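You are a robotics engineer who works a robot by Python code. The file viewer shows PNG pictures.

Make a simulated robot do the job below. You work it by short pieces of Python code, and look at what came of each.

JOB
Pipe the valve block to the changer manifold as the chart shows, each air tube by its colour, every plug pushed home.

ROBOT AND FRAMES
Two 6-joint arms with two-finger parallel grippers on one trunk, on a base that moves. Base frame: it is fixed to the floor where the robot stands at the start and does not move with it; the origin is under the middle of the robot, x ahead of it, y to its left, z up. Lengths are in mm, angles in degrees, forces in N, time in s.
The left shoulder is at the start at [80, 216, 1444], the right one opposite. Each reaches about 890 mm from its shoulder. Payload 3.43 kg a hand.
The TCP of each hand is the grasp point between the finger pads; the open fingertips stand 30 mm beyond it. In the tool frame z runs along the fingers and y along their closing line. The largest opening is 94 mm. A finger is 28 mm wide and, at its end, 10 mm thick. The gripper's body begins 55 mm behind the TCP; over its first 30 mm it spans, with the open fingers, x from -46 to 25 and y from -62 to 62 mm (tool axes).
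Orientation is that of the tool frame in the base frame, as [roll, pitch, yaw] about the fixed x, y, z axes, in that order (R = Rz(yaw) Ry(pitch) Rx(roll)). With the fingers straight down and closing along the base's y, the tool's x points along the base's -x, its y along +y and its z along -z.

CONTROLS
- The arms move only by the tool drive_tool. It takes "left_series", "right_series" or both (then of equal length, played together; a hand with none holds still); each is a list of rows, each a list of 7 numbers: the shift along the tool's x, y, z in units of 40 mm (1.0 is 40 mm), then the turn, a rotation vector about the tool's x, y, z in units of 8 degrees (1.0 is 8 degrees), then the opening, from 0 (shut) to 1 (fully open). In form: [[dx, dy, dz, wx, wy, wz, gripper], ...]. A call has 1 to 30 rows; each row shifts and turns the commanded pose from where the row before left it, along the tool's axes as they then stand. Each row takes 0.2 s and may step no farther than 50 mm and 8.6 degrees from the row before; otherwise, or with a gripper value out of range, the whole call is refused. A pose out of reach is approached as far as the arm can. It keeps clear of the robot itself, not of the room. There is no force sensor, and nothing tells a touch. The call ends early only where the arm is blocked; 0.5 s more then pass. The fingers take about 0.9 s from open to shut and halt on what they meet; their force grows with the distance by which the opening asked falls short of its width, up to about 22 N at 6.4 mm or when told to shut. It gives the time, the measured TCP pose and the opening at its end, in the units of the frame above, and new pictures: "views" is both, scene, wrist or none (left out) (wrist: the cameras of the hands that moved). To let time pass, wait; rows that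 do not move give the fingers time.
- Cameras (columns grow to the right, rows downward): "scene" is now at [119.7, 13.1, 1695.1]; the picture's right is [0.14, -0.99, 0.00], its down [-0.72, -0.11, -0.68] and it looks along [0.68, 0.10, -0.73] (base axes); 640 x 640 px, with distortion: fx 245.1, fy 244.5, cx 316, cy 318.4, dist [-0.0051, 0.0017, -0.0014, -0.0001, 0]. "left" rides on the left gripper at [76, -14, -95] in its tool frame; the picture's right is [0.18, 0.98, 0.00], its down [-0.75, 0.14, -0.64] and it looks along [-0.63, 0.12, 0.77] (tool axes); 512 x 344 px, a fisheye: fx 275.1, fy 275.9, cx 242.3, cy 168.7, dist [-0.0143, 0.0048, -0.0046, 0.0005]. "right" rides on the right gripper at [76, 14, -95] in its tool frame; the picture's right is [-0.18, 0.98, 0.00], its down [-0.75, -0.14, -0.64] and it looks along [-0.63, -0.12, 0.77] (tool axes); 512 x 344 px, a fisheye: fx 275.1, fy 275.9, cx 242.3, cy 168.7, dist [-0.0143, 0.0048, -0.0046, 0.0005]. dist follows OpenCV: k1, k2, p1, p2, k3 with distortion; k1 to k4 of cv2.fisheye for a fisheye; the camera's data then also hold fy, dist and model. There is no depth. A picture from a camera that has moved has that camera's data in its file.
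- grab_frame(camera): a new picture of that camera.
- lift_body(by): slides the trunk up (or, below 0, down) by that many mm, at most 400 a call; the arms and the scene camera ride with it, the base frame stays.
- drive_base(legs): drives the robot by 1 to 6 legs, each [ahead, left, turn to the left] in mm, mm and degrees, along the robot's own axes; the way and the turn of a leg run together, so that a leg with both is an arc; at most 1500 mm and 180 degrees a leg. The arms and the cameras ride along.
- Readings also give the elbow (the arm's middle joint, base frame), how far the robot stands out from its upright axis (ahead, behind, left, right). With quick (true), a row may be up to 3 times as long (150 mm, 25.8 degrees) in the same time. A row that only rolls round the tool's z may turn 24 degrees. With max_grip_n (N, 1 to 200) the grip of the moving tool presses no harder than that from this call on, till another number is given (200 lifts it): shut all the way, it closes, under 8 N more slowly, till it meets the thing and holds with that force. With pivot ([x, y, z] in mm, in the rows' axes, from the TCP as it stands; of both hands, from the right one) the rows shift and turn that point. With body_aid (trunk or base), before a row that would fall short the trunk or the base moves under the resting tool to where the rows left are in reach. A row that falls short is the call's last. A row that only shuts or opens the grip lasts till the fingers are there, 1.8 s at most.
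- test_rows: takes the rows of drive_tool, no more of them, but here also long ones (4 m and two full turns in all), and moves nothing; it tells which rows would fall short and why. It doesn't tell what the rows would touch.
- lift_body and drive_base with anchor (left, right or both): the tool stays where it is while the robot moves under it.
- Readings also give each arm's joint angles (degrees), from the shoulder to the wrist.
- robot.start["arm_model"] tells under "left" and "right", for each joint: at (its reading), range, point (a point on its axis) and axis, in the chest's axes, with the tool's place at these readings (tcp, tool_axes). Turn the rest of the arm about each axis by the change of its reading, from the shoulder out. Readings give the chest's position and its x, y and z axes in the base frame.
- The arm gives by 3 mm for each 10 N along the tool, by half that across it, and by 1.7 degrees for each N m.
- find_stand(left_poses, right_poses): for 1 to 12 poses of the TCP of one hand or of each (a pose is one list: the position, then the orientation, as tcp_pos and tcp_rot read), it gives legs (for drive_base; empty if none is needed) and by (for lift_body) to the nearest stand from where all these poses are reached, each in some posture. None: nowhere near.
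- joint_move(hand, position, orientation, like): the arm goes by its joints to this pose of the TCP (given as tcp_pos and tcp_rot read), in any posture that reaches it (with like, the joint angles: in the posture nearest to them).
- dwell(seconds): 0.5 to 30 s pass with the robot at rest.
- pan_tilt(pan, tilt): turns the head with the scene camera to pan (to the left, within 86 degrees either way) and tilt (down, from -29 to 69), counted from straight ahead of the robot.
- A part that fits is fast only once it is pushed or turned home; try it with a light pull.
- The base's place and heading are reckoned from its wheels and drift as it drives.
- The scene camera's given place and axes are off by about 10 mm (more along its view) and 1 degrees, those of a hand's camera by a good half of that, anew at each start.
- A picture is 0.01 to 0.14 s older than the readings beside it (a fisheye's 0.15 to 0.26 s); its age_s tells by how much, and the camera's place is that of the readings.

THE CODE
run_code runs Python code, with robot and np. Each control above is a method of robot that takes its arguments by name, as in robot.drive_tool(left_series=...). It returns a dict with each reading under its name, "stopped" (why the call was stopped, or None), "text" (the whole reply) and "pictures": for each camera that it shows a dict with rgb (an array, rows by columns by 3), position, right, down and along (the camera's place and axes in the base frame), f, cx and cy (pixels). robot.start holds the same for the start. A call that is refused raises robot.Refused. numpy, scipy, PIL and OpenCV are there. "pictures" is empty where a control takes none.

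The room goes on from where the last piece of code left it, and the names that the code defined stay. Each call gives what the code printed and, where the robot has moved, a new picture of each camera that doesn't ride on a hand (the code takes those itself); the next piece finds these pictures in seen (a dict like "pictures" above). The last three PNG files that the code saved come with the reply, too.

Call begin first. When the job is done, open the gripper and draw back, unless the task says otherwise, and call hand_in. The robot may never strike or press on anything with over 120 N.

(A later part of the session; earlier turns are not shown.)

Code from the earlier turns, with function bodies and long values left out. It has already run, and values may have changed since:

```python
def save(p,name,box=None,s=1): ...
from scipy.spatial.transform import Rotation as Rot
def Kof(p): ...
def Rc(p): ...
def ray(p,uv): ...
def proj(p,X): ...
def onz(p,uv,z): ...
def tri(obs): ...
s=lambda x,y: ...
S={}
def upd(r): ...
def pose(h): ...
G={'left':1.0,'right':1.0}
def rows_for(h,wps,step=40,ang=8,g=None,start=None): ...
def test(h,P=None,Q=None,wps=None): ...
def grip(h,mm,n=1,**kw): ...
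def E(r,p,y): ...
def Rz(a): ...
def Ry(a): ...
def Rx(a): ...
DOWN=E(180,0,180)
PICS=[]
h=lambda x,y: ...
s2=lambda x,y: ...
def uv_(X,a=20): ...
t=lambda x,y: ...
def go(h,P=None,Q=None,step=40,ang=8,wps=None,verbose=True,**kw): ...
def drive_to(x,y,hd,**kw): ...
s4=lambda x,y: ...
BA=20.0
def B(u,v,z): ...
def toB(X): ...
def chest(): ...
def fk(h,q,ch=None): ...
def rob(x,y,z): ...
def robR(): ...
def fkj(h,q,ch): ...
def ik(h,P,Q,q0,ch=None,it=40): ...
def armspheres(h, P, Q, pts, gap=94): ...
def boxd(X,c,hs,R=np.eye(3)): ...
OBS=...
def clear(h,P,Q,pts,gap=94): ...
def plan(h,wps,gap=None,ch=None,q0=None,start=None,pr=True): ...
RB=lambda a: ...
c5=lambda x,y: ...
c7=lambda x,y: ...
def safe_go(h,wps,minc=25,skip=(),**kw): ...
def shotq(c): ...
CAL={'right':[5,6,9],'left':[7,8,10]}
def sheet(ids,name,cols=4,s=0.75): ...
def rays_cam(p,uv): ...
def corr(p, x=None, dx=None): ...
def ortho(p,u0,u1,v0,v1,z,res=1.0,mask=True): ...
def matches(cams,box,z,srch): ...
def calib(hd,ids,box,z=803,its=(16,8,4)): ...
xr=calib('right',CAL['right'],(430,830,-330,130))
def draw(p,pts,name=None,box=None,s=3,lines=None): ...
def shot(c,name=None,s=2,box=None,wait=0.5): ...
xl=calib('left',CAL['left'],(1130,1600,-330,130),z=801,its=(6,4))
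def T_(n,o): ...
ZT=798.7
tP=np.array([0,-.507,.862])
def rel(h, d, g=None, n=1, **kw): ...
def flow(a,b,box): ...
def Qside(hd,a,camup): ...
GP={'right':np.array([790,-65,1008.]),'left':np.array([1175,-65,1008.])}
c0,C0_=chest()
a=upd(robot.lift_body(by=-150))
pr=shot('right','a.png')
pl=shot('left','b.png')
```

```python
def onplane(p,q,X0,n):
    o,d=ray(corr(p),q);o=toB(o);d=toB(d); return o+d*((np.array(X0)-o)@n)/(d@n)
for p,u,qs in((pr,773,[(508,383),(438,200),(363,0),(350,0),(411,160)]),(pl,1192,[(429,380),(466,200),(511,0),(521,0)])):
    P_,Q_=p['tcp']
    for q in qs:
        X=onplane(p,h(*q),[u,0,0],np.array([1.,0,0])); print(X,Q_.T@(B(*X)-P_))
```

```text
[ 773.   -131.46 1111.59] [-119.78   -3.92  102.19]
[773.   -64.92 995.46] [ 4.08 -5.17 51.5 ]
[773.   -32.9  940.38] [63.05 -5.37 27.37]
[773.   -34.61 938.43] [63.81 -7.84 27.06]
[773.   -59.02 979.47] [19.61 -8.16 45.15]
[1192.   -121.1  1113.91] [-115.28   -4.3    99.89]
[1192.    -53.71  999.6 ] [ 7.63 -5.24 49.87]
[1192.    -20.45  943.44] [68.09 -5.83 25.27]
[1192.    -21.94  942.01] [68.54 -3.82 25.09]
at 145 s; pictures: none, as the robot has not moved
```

```python
def trow(h,t,rv=(0,0,0),n=1): return [[*(float(x)/40/n for x in t),*(float(x)/8/n for x in rv),G[h]] for _ in range(n)]
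def both(lr,rr,**kw):
    r=upd(robot.drive_tool(left_series=lr,right_series=rr,**kw))
    extra=[x for x in r['text'].split('\n') if not any(x.startswith(k) for k in S)]
    if r['stopped'] or extra: print('NOTE',r['stopped'],extra)
    return r
def st():
    for hd in('left','right'): print(hd,toB(pose(hd)[0]),Rot.from_matrix(Rz(-BA)@pose(hd)[1]).as_euler('xyz',degrees=True),S[hd+'_finger_gap'],np.round(S[hd+'_joint angles']))
G['left']=G['right']=30/94
both(trow('left',(0,-4.6,0),n=3)+trow('left',(0,0,75),n=6),trow('right',(0,-6.5,0),n=3)+trow('right',(0,0,75),n=6))
pr=shot('right','a.png');pl=shot('left','b.png');st()
```

```text
pic 52 right
pic 53 left
left [1171.16  -61.89 1010.8 ] [-57.2  53.3 129. ] 30.1 [ 20.  18.   0.  77. 110. -96. -51.]
right [ 793.94  -70.28 1005.7 ] [57.1 52.9 51.2] 30.0 [ 21.  20.   0.  72. 110. -98. -53.]
at 149 s; pictures: scene, a.png, b.png
```

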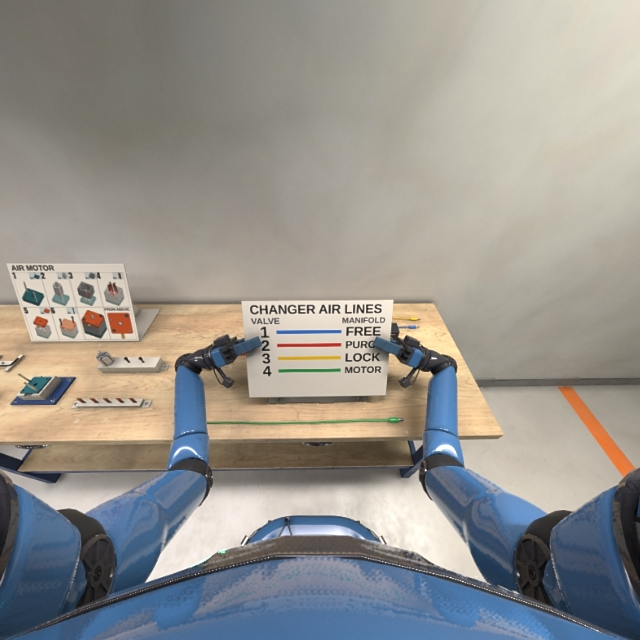

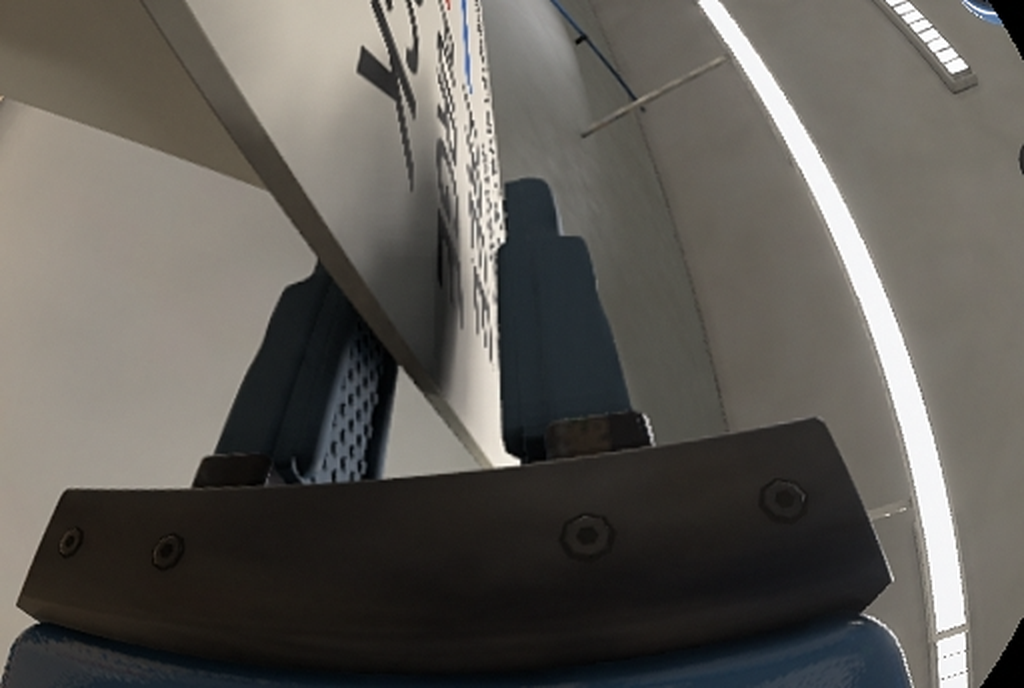

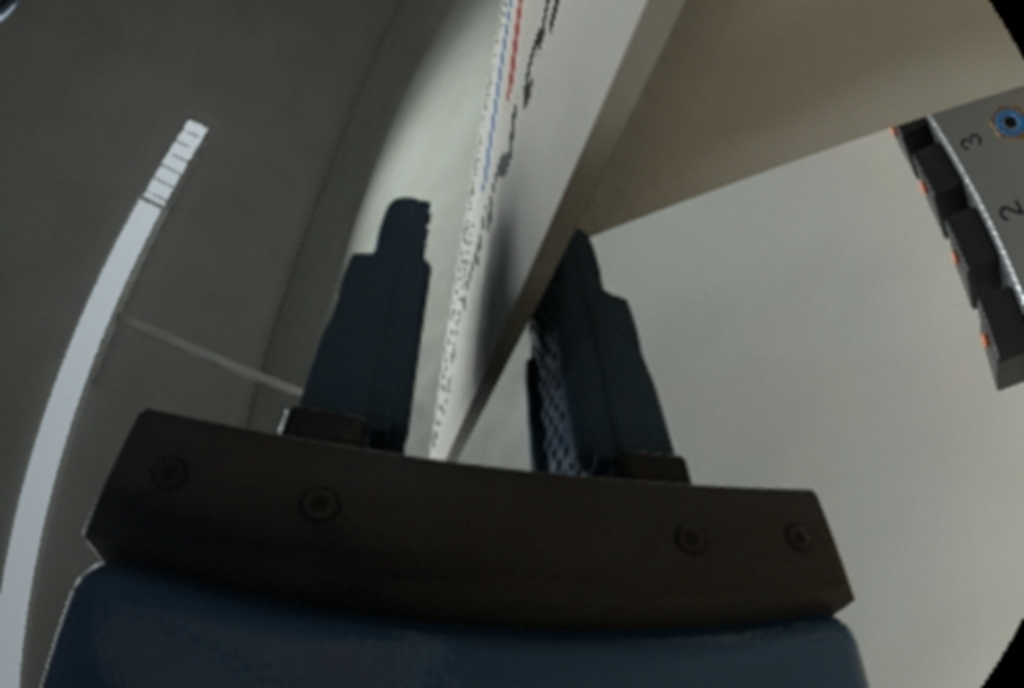

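```python
G['left']=G['right']=8/94; both(trow('left',(0,0,0),n=2),trow('right',(0,0,0),n=2))
G['left']=G['right']=0; both(trow('left',(0,0,0),n=5),trow('right',(0,0,0),n=5))
pr0=shot('right');pl0=shot('left');s0=shot('scene');st()
CH0={hd:pose(hd) for hd in('left','right')}
a=upd(robot.lift_body(by=20)); print(a['stopped'],S['chest position'])
pr=shot('right','a.png');pl=shot('left','b.png');s1=shot('scene');st()
print(flow(pr0,pr,(170,20,215,80)))
save(np.hstack([s0['rgb'][290:440,220:420],s1['rgb'][290:440,220:420]]),'c.png',s=4)
```

```text
pic 54 right
pic 55 left
pic 56 scene
left [1170.9   -63.18 1011.8 ] [-57.4  53.4 129.5] 7.8 [ 20.  17.   0.  77. 109. -96. -51.]
right [ 793.93  -71.77 1005.9 ] [56.2 52.9 51.3] 7.5 [ 21.  20.   0.  72. 110. -99. -53.]
None [758.4, 799.5, 1313.1]
pic 57 right
pic 58 left
pic 59 scene
left [1171.82  -63.3  1031.9 ] [-57.5  53.2 129.6] 7.8 [ 20.  17.   0.  77. 110. -96. -51.]
right [ 794.06  -71.71 1027.2 ] [56.4 52.8 51.5] 7.5 [ 21.  20.   0.  72. 110. -99. -53.]
[ 0.   -0.57  0.98]
at 156 s; pictures: scene, a.png, b.png, c.png
```

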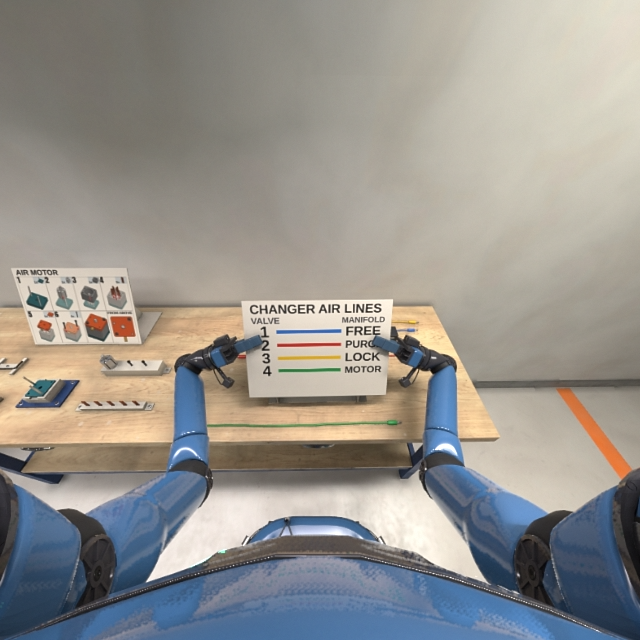

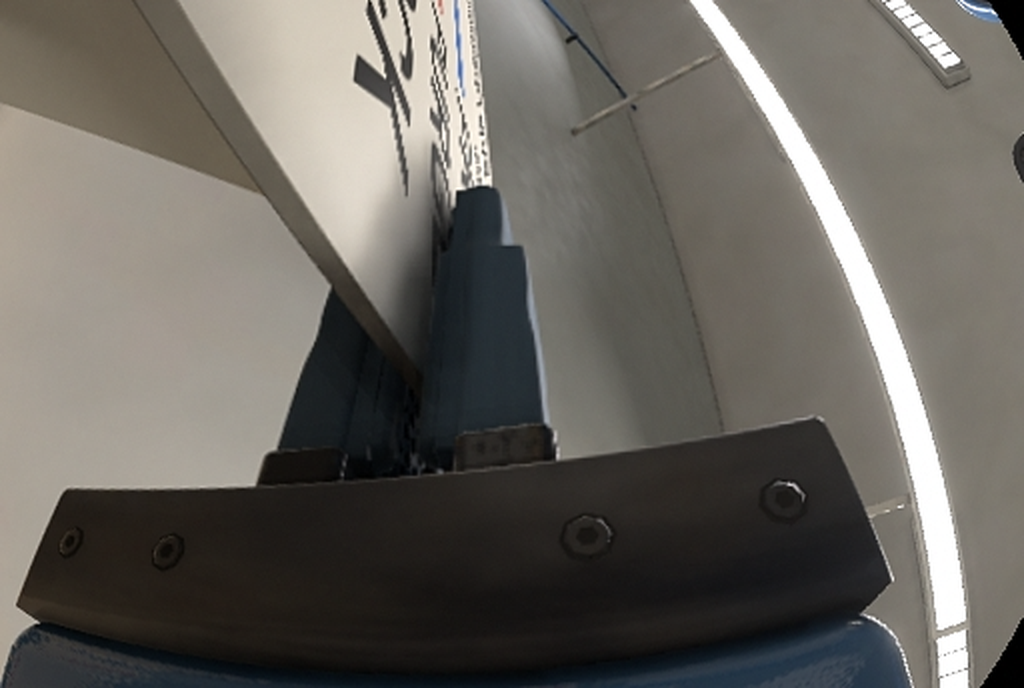

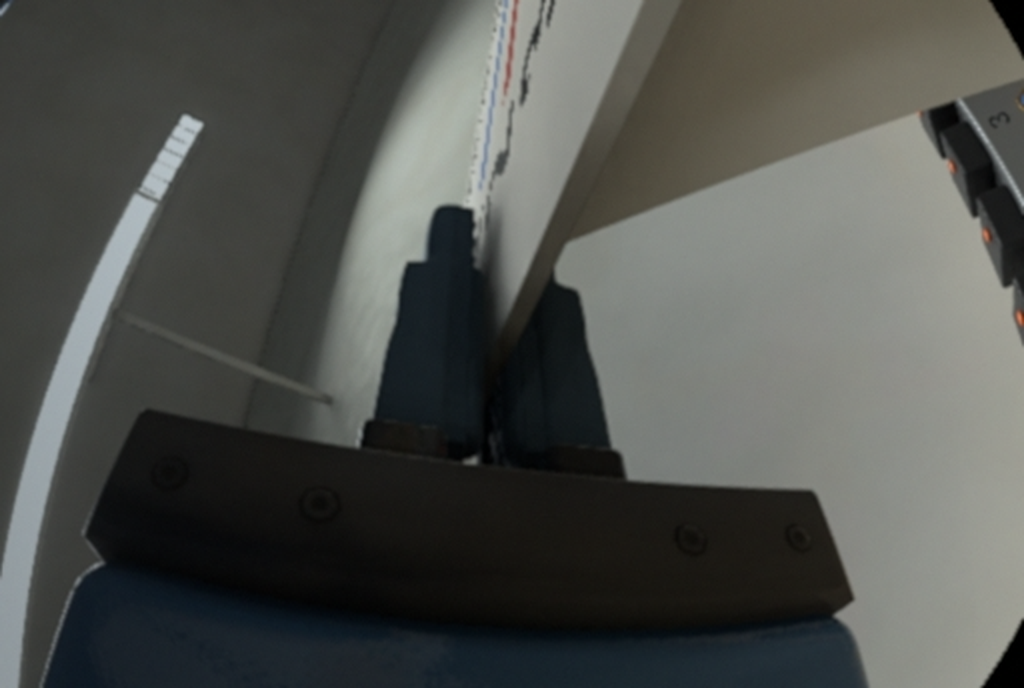

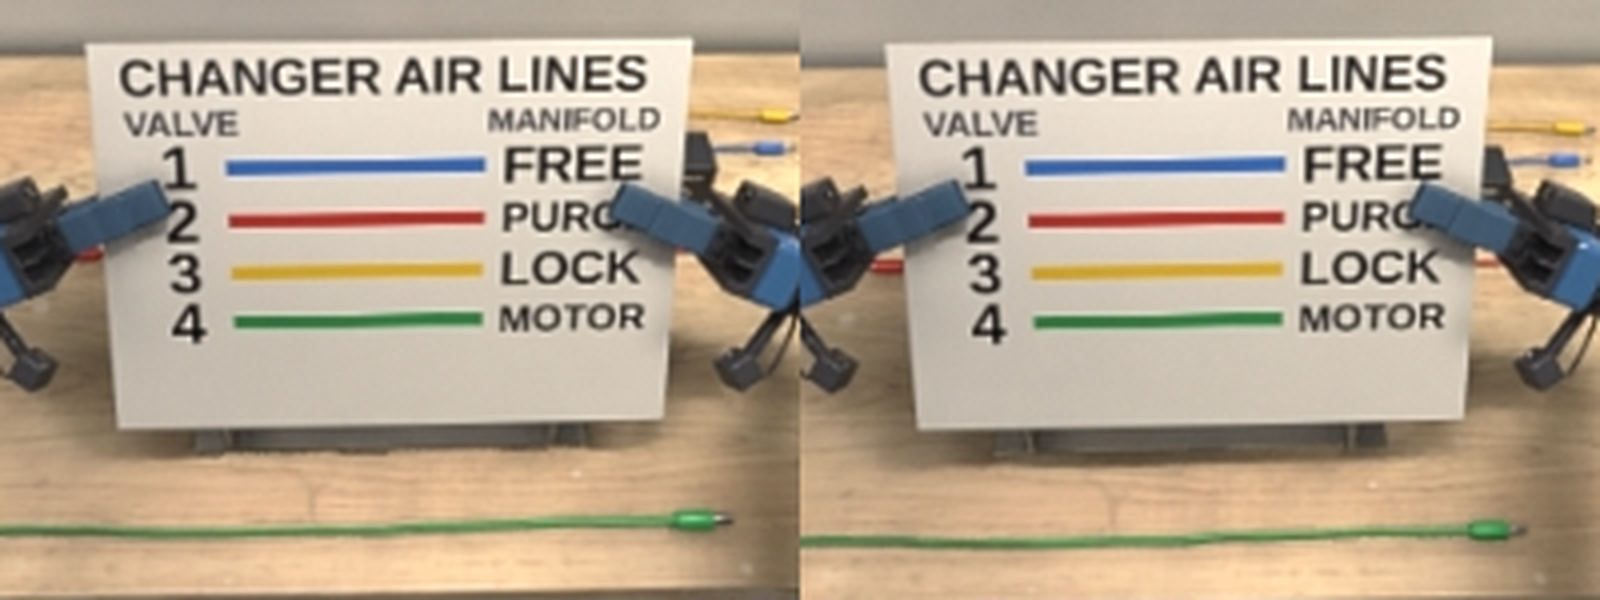

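```python
for q in [(0,215),(272,0),(797,95),(822,300),(770,0)]: print(toB(onz(corr(PICS[38]),h(*q),ZT)))
for q in [(498,437),(433,307),(300,442),(50,447)]: print('scene',toB(onz(s1,q,ZT)))
a=upd(robot.lift_body(by=50))
a=upd(robot.drive_base(legs=[[-170,0,0]])); print(a['stopped'],S['robot x, y, heading'])
pr=shot('right'); print(flow(pr0,pr,(170,20,215,80)))
a=upd(robot.pan_tilt(pan=-65,tilt=45))
```

```text
[ 428.97 -395.74  798.7 ]
[ 425.23 -128.23  798.7 ]
[562.01 116.12 798.7 ]
[694.22 116.83 798.7 ]
[507.97 113.22 798.7 ]
scene [443.75 104.27 798.7 ]
scene [ 447.39 -473.58  798.7 ]
scene [1035.29  120.18  798.7 ]
scene [1762.09  139.55  798.7 ]
None [695.9, 959.3, -69.7]
pic 60 right
[-0.1   0.04  0.98]
at 161 s; pictures: scene
```

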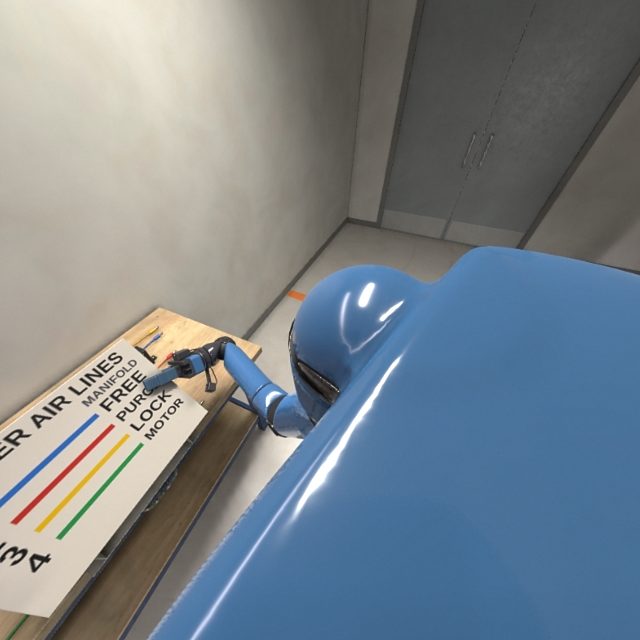

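```python
upd(robot.pan_tilt(pan=0,tilt=50))
T=B(-80,660,0); a=drive_to(T[0],T[1],-69.7)
pr=shot('right'); print(flow(pr0,pr,(170,20,215,80)))
a=drive_to(*S['robot x, y, heading'][:2],20)
pr=shot('right'); print(flow(pr0,pr,(170,20,215,80))); st()
```

```text
None [-291.1, 600.1, -69.1] [607.0, 377.0, 429.0, 439.0]
pic 61 right
[-0.13  0.6   0.96]
None [-292.4, 597.4, 19.0] [606.0, 411.0, 428.0, 439.0]
pic 62 right
[-0.27  0.43  0.95]
left [ 486.9  832.8 1081.4] [ -57.7   53.  -141.6] 7.3 [ 20.  17.   0.  77. 109. -96. -51.]
right [ 487.08  457.6  1077.  ] [ 56.5  52.7 140.6] 7.1 [ 21.  20.   0.  72. 110. -99. -52.]
at 174 s; pictures: scene
```

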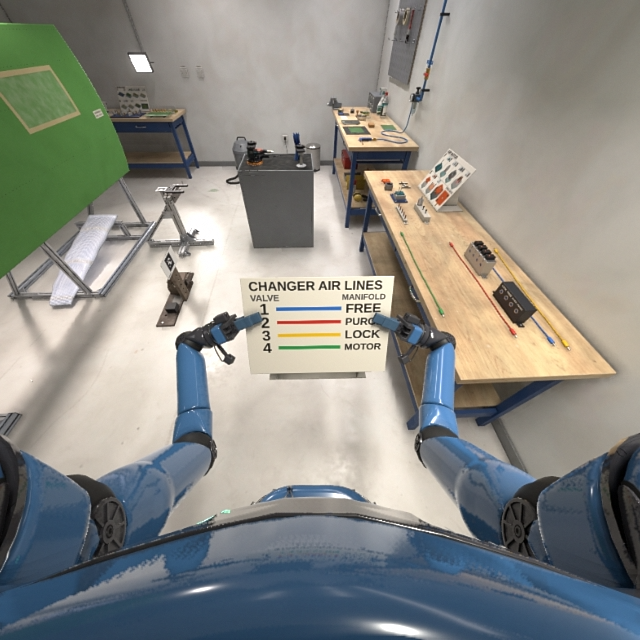

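```python
s=shot('scene')
for q in [(457,380),(617,373),(515,335),(446,318)]: print('scene',toB(onz(s,q,ZT)))
print('wall',toB(onz(s,(520,470),0)),toB(onz(s,(495,425),0)))
T=B(-70,60,0); a=drive_to(T[0],T[1],20)
s=shot('scene','a.png',s=4,box=(200,200,480,440)); st()
pr=shot('right'); print(flow(pr0,pr,(170,20,215,80)))
```

```text
pic 63 scene
scene [429.79 148.6  798.7 ]
scene [ 445.82 -445.28  798.7 ]
scene [ 623.13 -165.7   798.7 ]
scene [719.    84.66 798.7 ]
wall [ 254.44 -498.62    0.  ] [ 499.53 -475.33   -0.  ]
None [-81.5, 33.2, 20.7] [606.0, 412.0, 427.0, 441.0]
pic 64 scene
left [ 490.13  244.94 1080.6 ] [ -57.8   53.  -140.2] 7.3 [ 20.  17.   0.  77. 109. -96. -51.]
right [ 499.81 -132.54 1075.3 ] [ 56.5  52.7 142.1] 7.1 [ 21.  20.   0.  72. 110. -99. -52.]
pic 65 right
[-0.27  0.42  0.96]
at 180 s; pictures: scene, a.png
```

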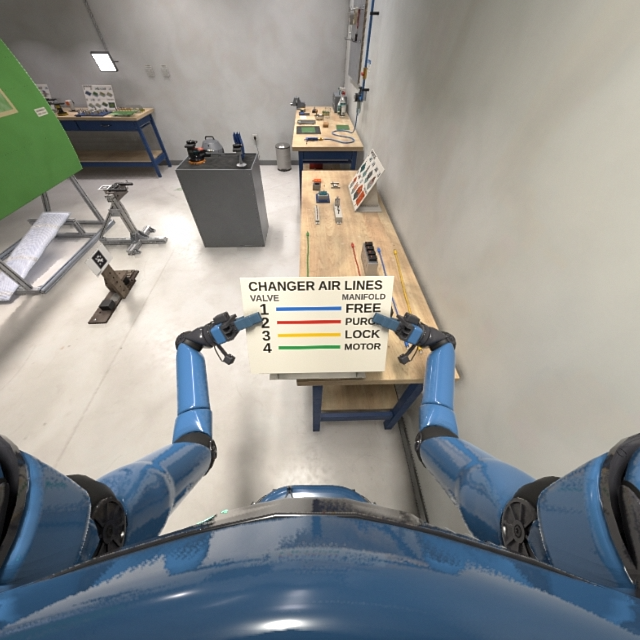

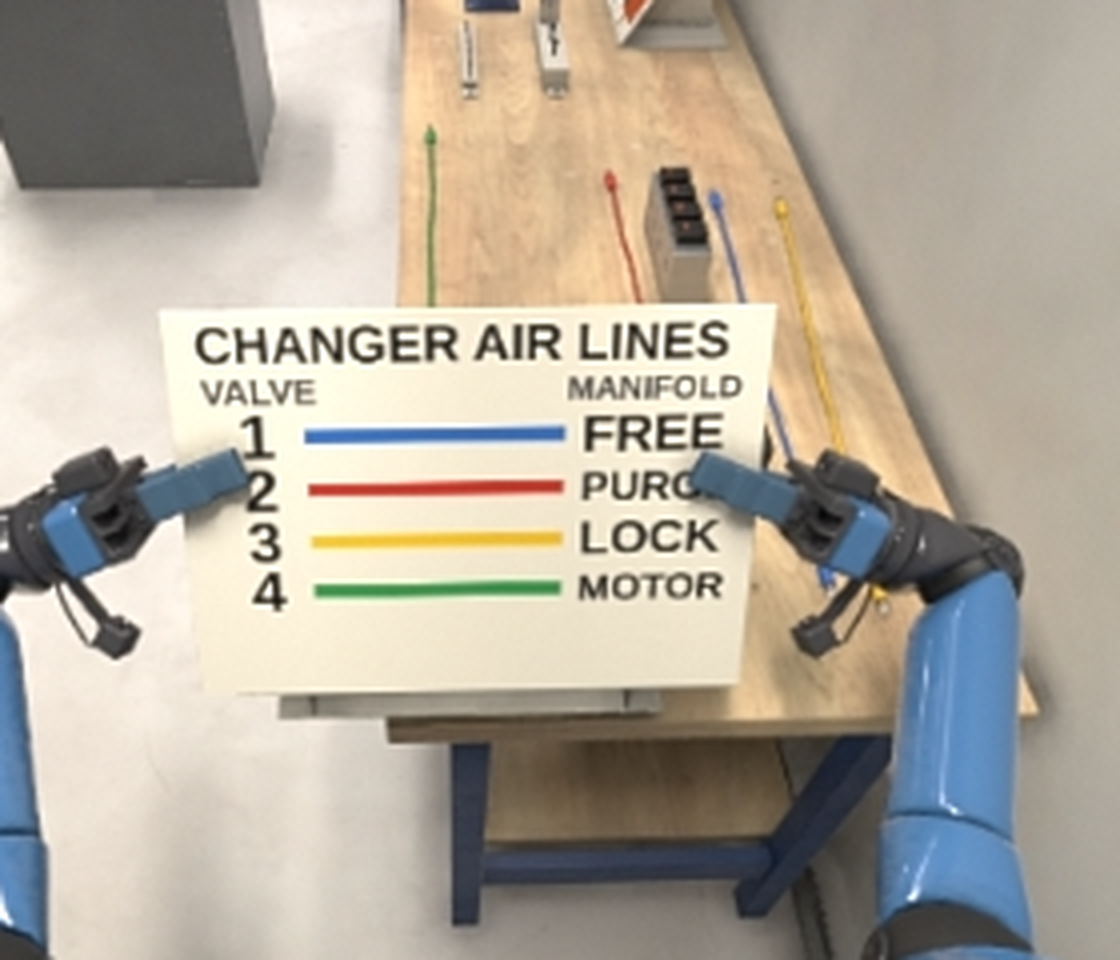

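```python
z4=lambda x,y:(200+(x+.5)/4-.5,200+(y+.5)/4-.5)
for n,q,z in [('bench FL',z4(387,722),ZT),('bench BR',z4(1040,706),ZT),('plate L',z4(278,718),ZT+70),('plate R',z4(662,713),ZT+70),('blue',z4(830,590),ZT+7),('yel',z4(884,612),ZT+7),('wall',z4(810,900),0)]: print(n,toB(onz(s,q,z)))
print(S['right_elbow'],toB(S['right_elbow']),toB(fk('right',S['right_joint angles'])[2][5]))
```

```text
bench FL [444.43 132.07 798.7 ]
bench BR [ 465.37 -455.86  798.7 ]
plate L [413.12 214.85 868.7 ]
plate R [420.83 -99.14 868.7 ]
blue [ 584.25 -291.6   805.7 ]
yel [ 559.5  -337.67  805.7 ]
wall [ 534.24 -478.54    0.  ]
[230.2, -145.0, 1034.0] [ 166.72 -214.99 1034.  ] [ 464.96 -321.21 1007.28]
at 180 s; pictures: none, as the robot has not moved
```

```python
a=upd(robot.drive_base(legs=[[25,-30,0]])); print(a['stopped'],S['robot x, y, heading'])
a=upd(robot.lift_body(by=-55)); st()
s=shot('scene')
for n,q,z in [('plate L',z4(278,718),ZT+15),('plate R',z4(662,713),ZT+15)]: print(n,toB(onz(s,q,z)))
save(s,'a.png',(200,200,480,440),4)
```

```text
None [-49.8, 13.0, 20.5]
left [ 516.92  214.75 1026.2 ] [ -57.7   53.  -140.4] 7.3 [ 20.  17.   0.  77. 109. -96. -51.]
right [ 522.25 -162.41 1021.3 ] [ 56.5  52.8 141.8] 7.1 [ 21.  20.   0.  72. 110. -99. -53.]
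pic 66 scene
plate L [439.42 185.41 813.7 ]
plate R [ 446.91 -129.4   813.7 ]
at 183 s; pictures: scene, a.png
```

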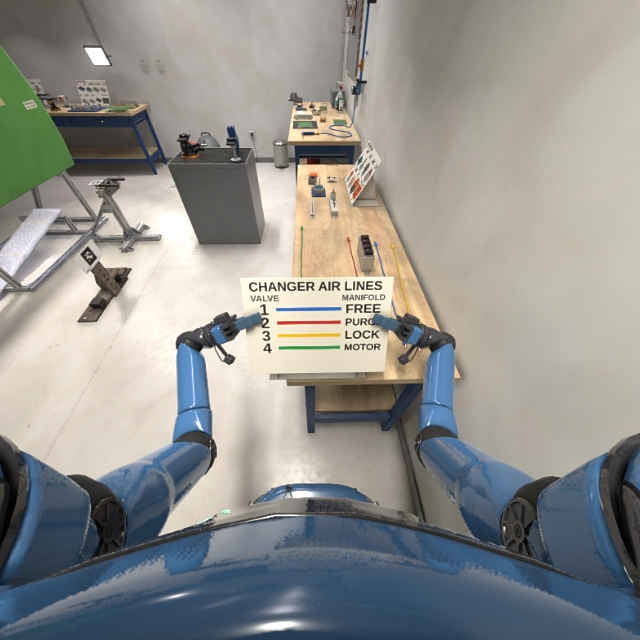

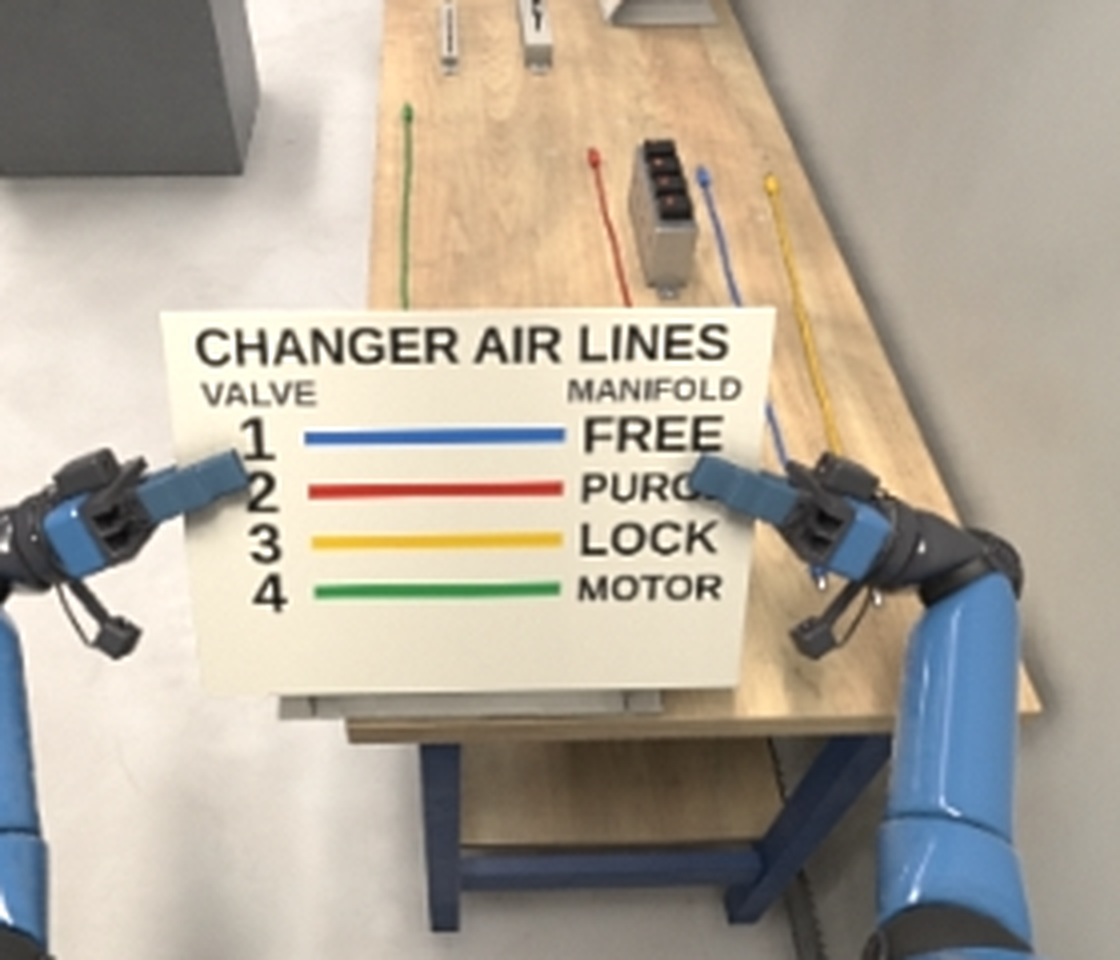

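```python
a=upd(robot.lift_body(by=-16)); upd(robot.dwell(seconds=.5)); st()
PARK={hd:pose(hd) for hd in('left','right')}; PARKbase=list(S['robot x, y, heading']); PARKch=chest()
G['left']=G['right']=10/94; both(trow('left',(0,0,0),n=4),trow('right',(0,0,0),n=4))
G['left']=G['right']=40/94; both(trow('left',(0,0,0),n=4),trow('right',(0,0,0),n=4))
pr=shot('right','a.png');pl=shot('left','b.png');st()
Pr,Qr=pose('right')
tW=-Qr[:,0]*np.cos(np.radians(22))+Qr[:,2]*np.sin(np.radians(22)); oW=-Qr[:,2]*np.cos(np.radians(22))-Qr[:,0]*np.sin(np.radians(22))
print(toB(tW),toB(oW))
plan('right',[(Pr+oW*15,Qr),(Pr+oW*15+tW*165,Qr)])
```

```text
left [ 514.53  215.2  1012.7 ] [ -57.6   53.4 -140.4] 7.3 [ 20.  17.   0.  77. 109. -96. -51.]
right [ 524.37 -162.12 1006.5 ] [ 55.9  52.8 141.4] 7.1 [ 21.  20.   0.  71. 110. -99. -53.]
pic 67 right
pic 68 left
left [ 515.95  215.   1009.  ] [ -57.6   53.4 -140.4] 39.5 [ 20.  18.   0.  76. 109. -96. -52.]
right [ 525.6  -162.57 1005.5 ] [ 56.   52.8 141.4] 40.5 [ 21.  20.   0.  71. 110. -99. -53.]
[ 0.5  -0.    0.87] [ 0.02 -1.   -0.02]
  wp q [  22.41   21.15    0.     69.54  110.26 -100.6   -53.21] err 0.0
  wp q [ 19.3   36.62   0.    69.71 111.31 -92.13 -39.62] err 0.0
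  emax 0.0 jump 2 {'bench': 81, 'wall': 72}
at 189 s; pictures: scene, a.png, b.png
```

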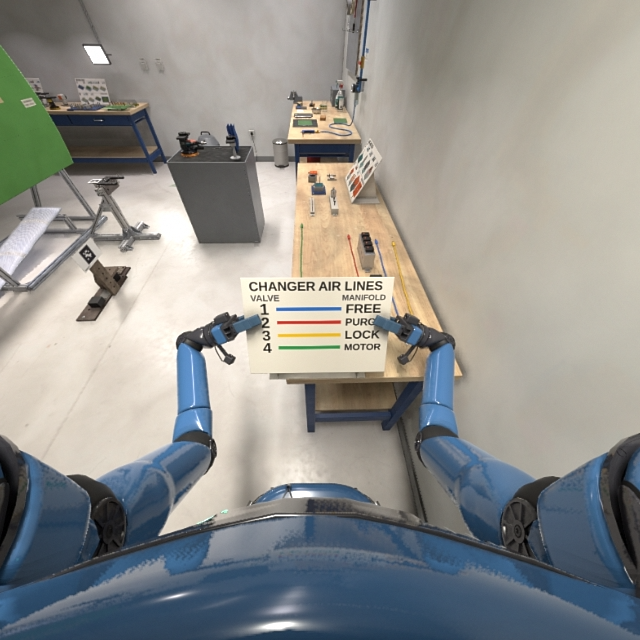

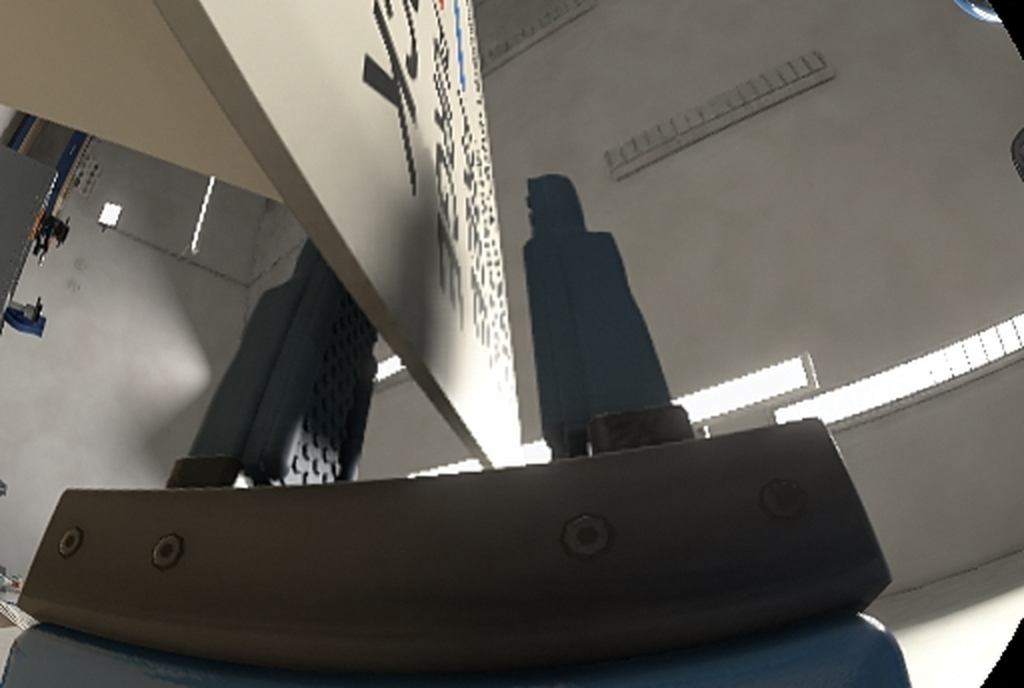

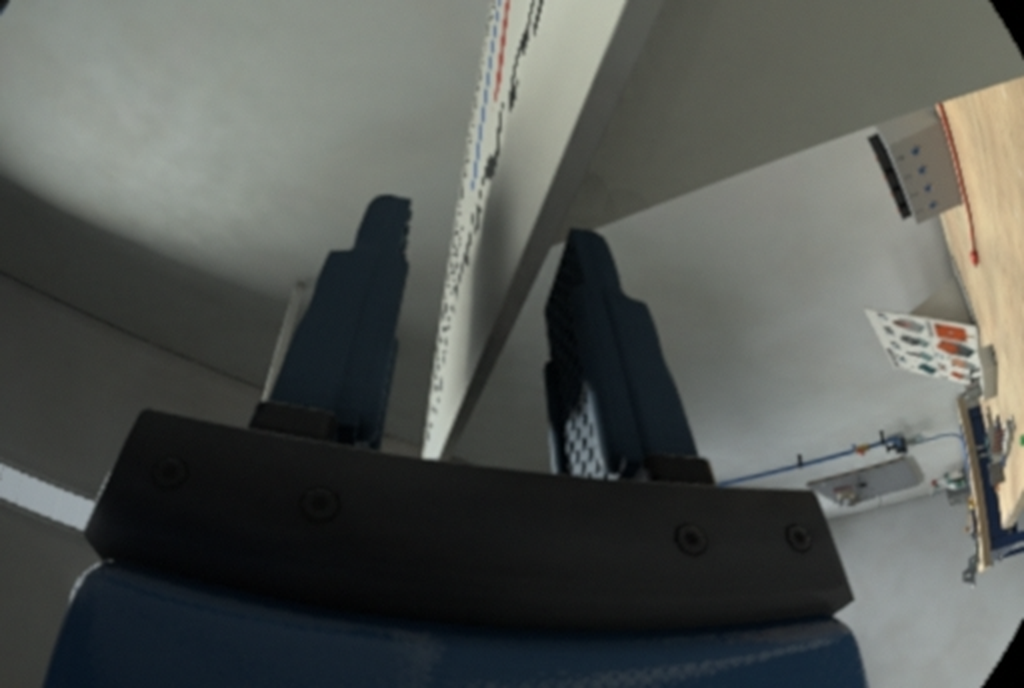

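```python
c22,s22=np.cos(np.radians(22)),np.sin(np.radians(22))
tT=np.array([-c22,0,s22]); oT=np.array([-s22,0,-c22])
both(trow('left',oT*15,n=2)+trow('left',tT*165,n=10),trow('right',oT*15,n=2)+trow('right',tT*165,n=10)); st()
a=upd(robot.lift_body(by=120))
a=upd(robot.drive_base(legs=[[-40,120,0]])); print(a['stopped'],S['robot x, y, heading'],S['stands out']); st()
```

```text
left [ 600.31  230.7  1151.1 ] [ -57.8   53.3 -140.5] 39.5 [ 18.  35.   0.  75. 110. -89. -38.]
right [ 608.82 -176.58 1148.1 ] [ 56.   52.8 141.6] 40.5 [ 19.  37.   0.  70. 111. -92. -40.]
None [-123.4, 109.8, 20.3] [690.0, 410.0, 444.0, 454.0]
left [ 559.2   353.14 1272.5 ] [ -57.6   53.1 -140.1] 39.5 [ 18.  35.   0.  75. 110. -89. -37.]
right [ 568.54  -55.39 1267.3 ] [ 56.6  52.9 141.9] 40.5 [ 19.  37.   0.  70. 111. -92. -39.]
at 195 s; pictures: scene
```

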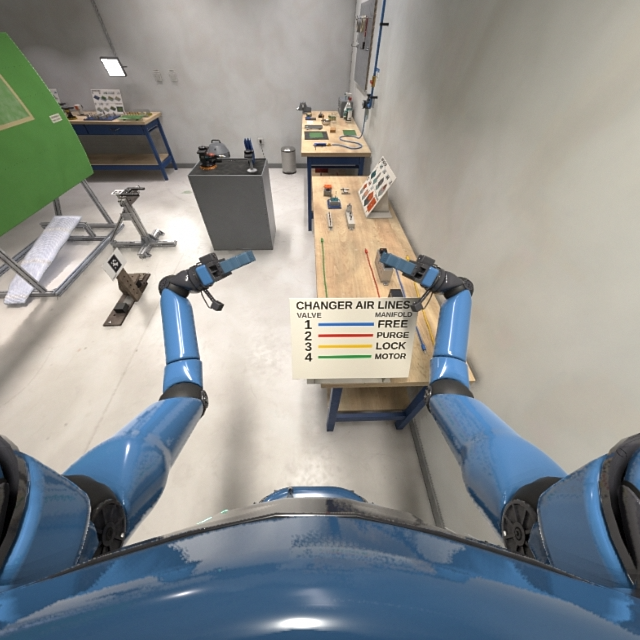

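```python
a=upd(robot.drive_base(legs=[[-130,100,0],[0,620,0]])); print(a['stopped'],S['robot x, y, heading'],S['stands out'])
del OBS['panel'],OBS['stand']
OBS['parked']=(np.array([505,10,987.]),np.array([4,210,150.]),Ry(30.5))
OBS['pstand']=(np.array([530,10,900.]),np.array([65,130,105.]),np.eye(3))
for hd,s_ in(('right',-1),('left',1)):
    safe_go(hd,[(rob(600,s_*260,1200),robR()@Rz(-s_*35)@Ry(-75)@DOWN),(rob(580,s_*200,1100),robR()@Ry(-30)@DOWN)])
T=B(1000,800,0); a=drive_to(T[0],T[1],-70)
T=B(1000,480,0); a=drive_to(T[0],T[1],-70)
s=shot('scene','a.png',s=3,box=(150,240,530,460))
```

```text
None [-498.3, 736.5, 21.1] [690.0, 374.0, 441.0, 457.0]
right [ 113.6  760.8 1100.5] [-179.6   30.3 -158.9] 40.5 J [  -3.2   18.     0.   117.5   -2.  -105.3    2.2]
left [ -30.4 1132.4 1101.8] [-179.7   29.9 -158.8] 39.5 J [  -1.7   18.1    0.   117.7   -0.7 -105.9    1.4]
None [657.5, 1094.4, -69.1] [607.0, 384.0, 352.0, 351.0]
None [777.7, 792.6, -69.7] [606.0, 399.0, 346.0, 354.0]
pic 69 scene
at 228 s; pictures: scene, a.png
```

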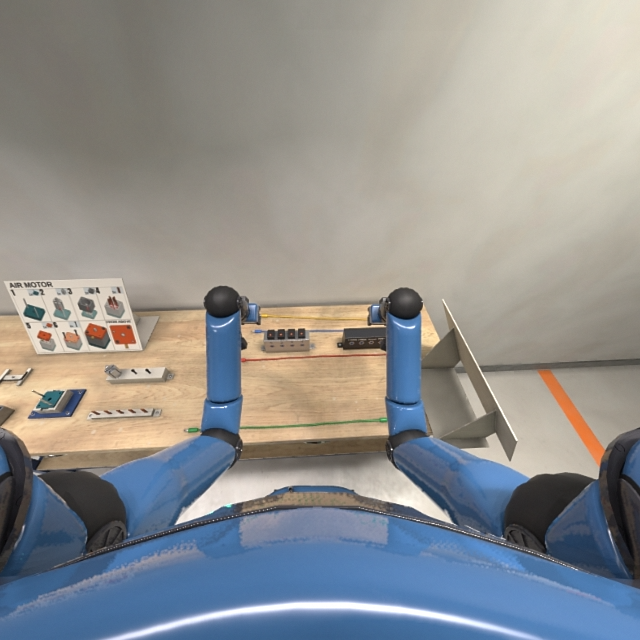

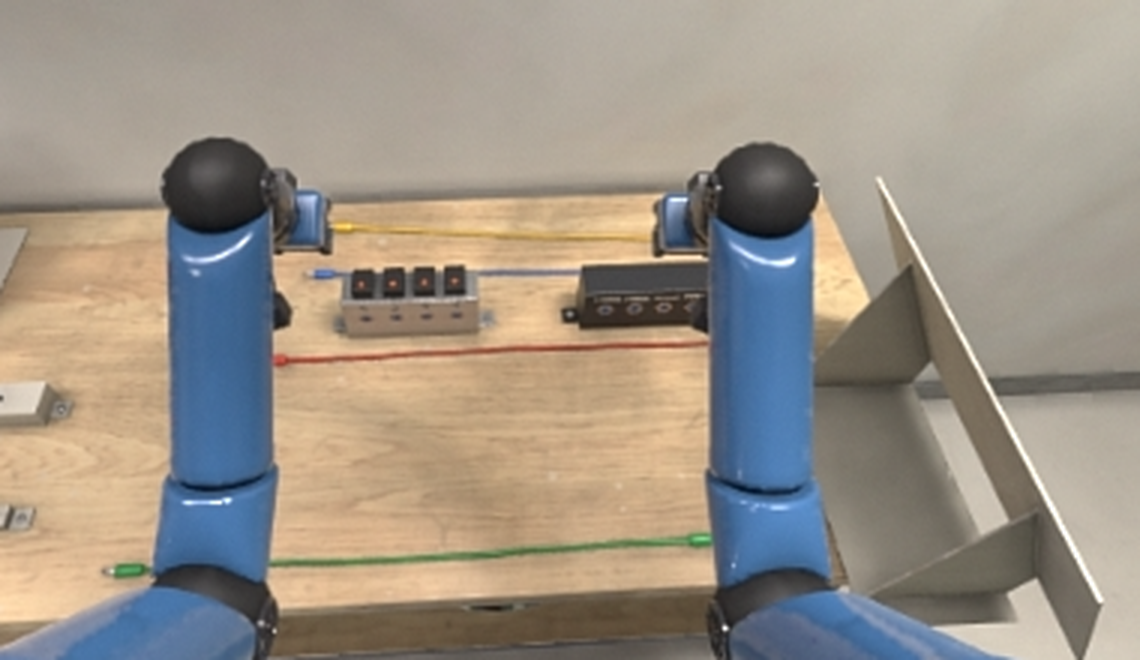

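```python
B0=np.zeros(3)
def B(u,v,z): return Rz(BA)@np.array([u,v,z],float)+B0
def toB(X): return Rz(-BA)@(np.array(X,float)-B0)
def Bd(u,v,z): return Rz(BA)@np.array([u,v,z],float)
def clear(h,P,Q,pts,gap=94):
    sp=armspheres(h,P,Q,pts,gap); X=(sp[:,:3]-B0)@Rz(BA)
    out={k:float((boxd(X,*v)-sp[:,3]).min()) for k,v in OBS.items()}
    o='left' if h=='right' else 'right'
    Po,Qo,po=fk(o,S[o+'_joint angles']); so=armspheres(o,Po,Qo,po,S[o+'_finger_gap'])
    out['other']=float((np.linalg.norm(sp[:,None,:3]-so[None,:,:3],axis=2)-sp[:,None,3]-so[None,:,3]).min())
    return out
def mkcam(p,pos,R):
    q={k:p[k] for k in('rgb','f','fy','cx','cy','dist','model','cam')}; q['position']=np.array(pos); q['right'],q['down'],q['along']=R.T; q['done']=True; return q
def bc0(p,a=None,t=None,dx=None):
    a=BA if a is None else a; t=B0 if t is None else t
    c=corr(p,None,dx); return mkcam(p,Rz(-a)@(c['position']-t),Rz(-a)@Rc(c))
OLD=[bc0(PICS[k],20,np.zeros(3),xr[7+6*i:13+6*i]) for i,k in enumerate(CAL['right'])]+[bc0(PICS[k],20,np.zeros(3),xl[7+6*i:13+6*i]) for i,k in enumerate(CAL['left'])]
for n,q in [('manL screw',(150+570/3,240+315/3)),('green L',(150+105/3,240+573/3)),('panel top far',(150+880/3,240+177/3))]:
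    print(n,toB(onz(s,q,1115 if 'top' in n else 805)))
grip('left',94);grip('right',94)
SV=[]
for u,v,z,yaw,tilt in [(780,-90,1000,-90,-10),(800,-60,930,-110,-10),(880,-100,950,-60,-10)]:
    if safe_go('right',[(B(u,v,z),RB(yaw)@Ry(tilt)@DOWN)],verbose=False): shot('right');SV.append(len(PICS)-1)
safe_go('right',[(B(780,-60,1000),RB(-90)@Ry(-10)@DOWN)],verbose=False)
for u,v,z,yaw,tilt in [(1200,-90,1000,-90,-10),(1150,-60,930,-70,-10),(1080,-100,950,-120,-10)]:
    if safe_go('left',[(B(u,v,z),RB(yaw)@Ry(tilt)@DOWN)],verbose=False): shot('left');SV.append(len(PICS)-1)
sheet(SV,'a.png',3,1)
```

```text
manL screw [ 904.72 -209.    805.  ]
green L [1432.36  133.92  805.  ]
panel top far [ 609.63 -173.78 1115.  ]
left gap 94.0 None
right gap 93.9 None
pic 70 right
pic 71 right
pic 72 right
pic 73 left
pic 74 left
pic 75 left
at 244 s; pictures: scene, a.png
```

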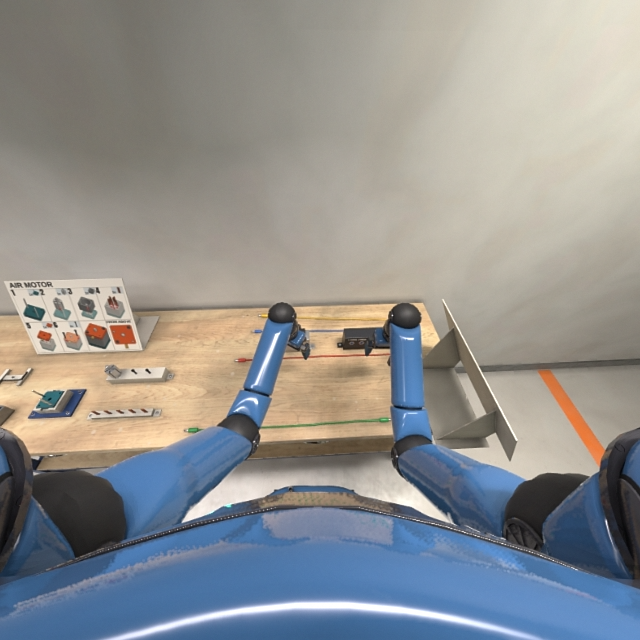

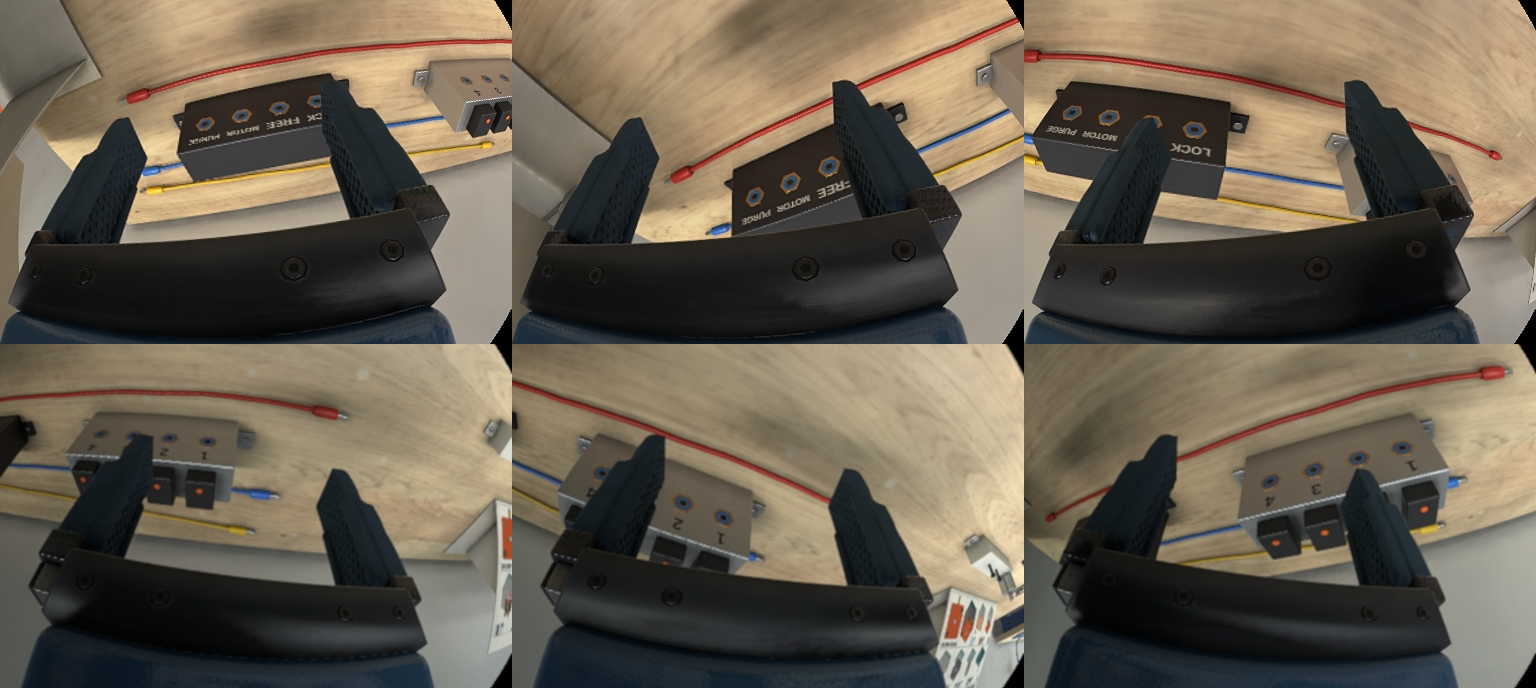

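```python
a1=onz(corr(PICS[70]),(119,100),807);a2=onz(corr(PICS[73]),(349,72),807)
o1=np.array([597.7,-186.9,807]);o2=np.array([1299.7,-172.2,807])
BA=np.degrees(np.arctan2(*(a2-a1)[1::-1])-np.arctan2(*(o2-o1)[1::-1])); B0=(a1+a2)/2-Rz(BA)@(o1+o2)/2; print(BA,B0,np.linalg.norm(a2-a1))
for u,v,z,yaw,tilt in [(1060,-20,950,-90,5),(1150,20,930,-120,5),(1220,-40,950,-140,0),(1000,-90,930,-70,-15)]:
    if safe_go('left',[(B(u,v,z),RB(yaw)@Ry(tilt)@DOWN)],verbose=False): shot('left');SV.append(len(PICS)-1)
safe_go('left',[(B(1300,-60,1000),RB(-90)@Ry(-10)@DOWN)],verbose=False)
for u,v,z,yaw,tilt in [(780,-10,930,-90,5),(860,10,930,-60,5),(950,0,950,-90,5),(1050,0,940,-80,5),(1060,-110,930,-80,-20),(960,-120,930,-60,-15),(900,-110,930,-110,-15),(760,-120,920,-90,-20)]:
    if safe_go('right',[(B(u,v,z),RB(yaw)@Ry(tilt)@DOWN)],verbose=False): shot('right');SV.append(len(PICS)-1)
sheet(SV[6:],'a.png',4,.75)
```

```text
22.172618422632855 [22.64  9.55  0.  ] 697.2500755423778
NOT RUN err 13.9 {} [ -18.55   12.34    0.    100.77    1.97 -115.     21.24]
NOT RUN err 9.1 {} [  -8.7     1.96    0.    110.16   -1.86 -115.    -20.23]
pic 76 left
pic 77 left
NOT RUN err 3.7 {} [  -2.54    8.11    0.    102.64    0.05 -115.      0.71]
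NOT RUN err 4.9 {} [ -15.86    6.45    0.    104.74   -1.55 -115.    -16.6 ]
NOT RUN err 11.8 {} [ -26.1    13.12    0.     99.69    2.29 -115.     25.23]
pic 78 right
pic 79 right
pic 80 right
pic 81 right
pic 82 right
at 261 s; pictures: scene, a.png
```

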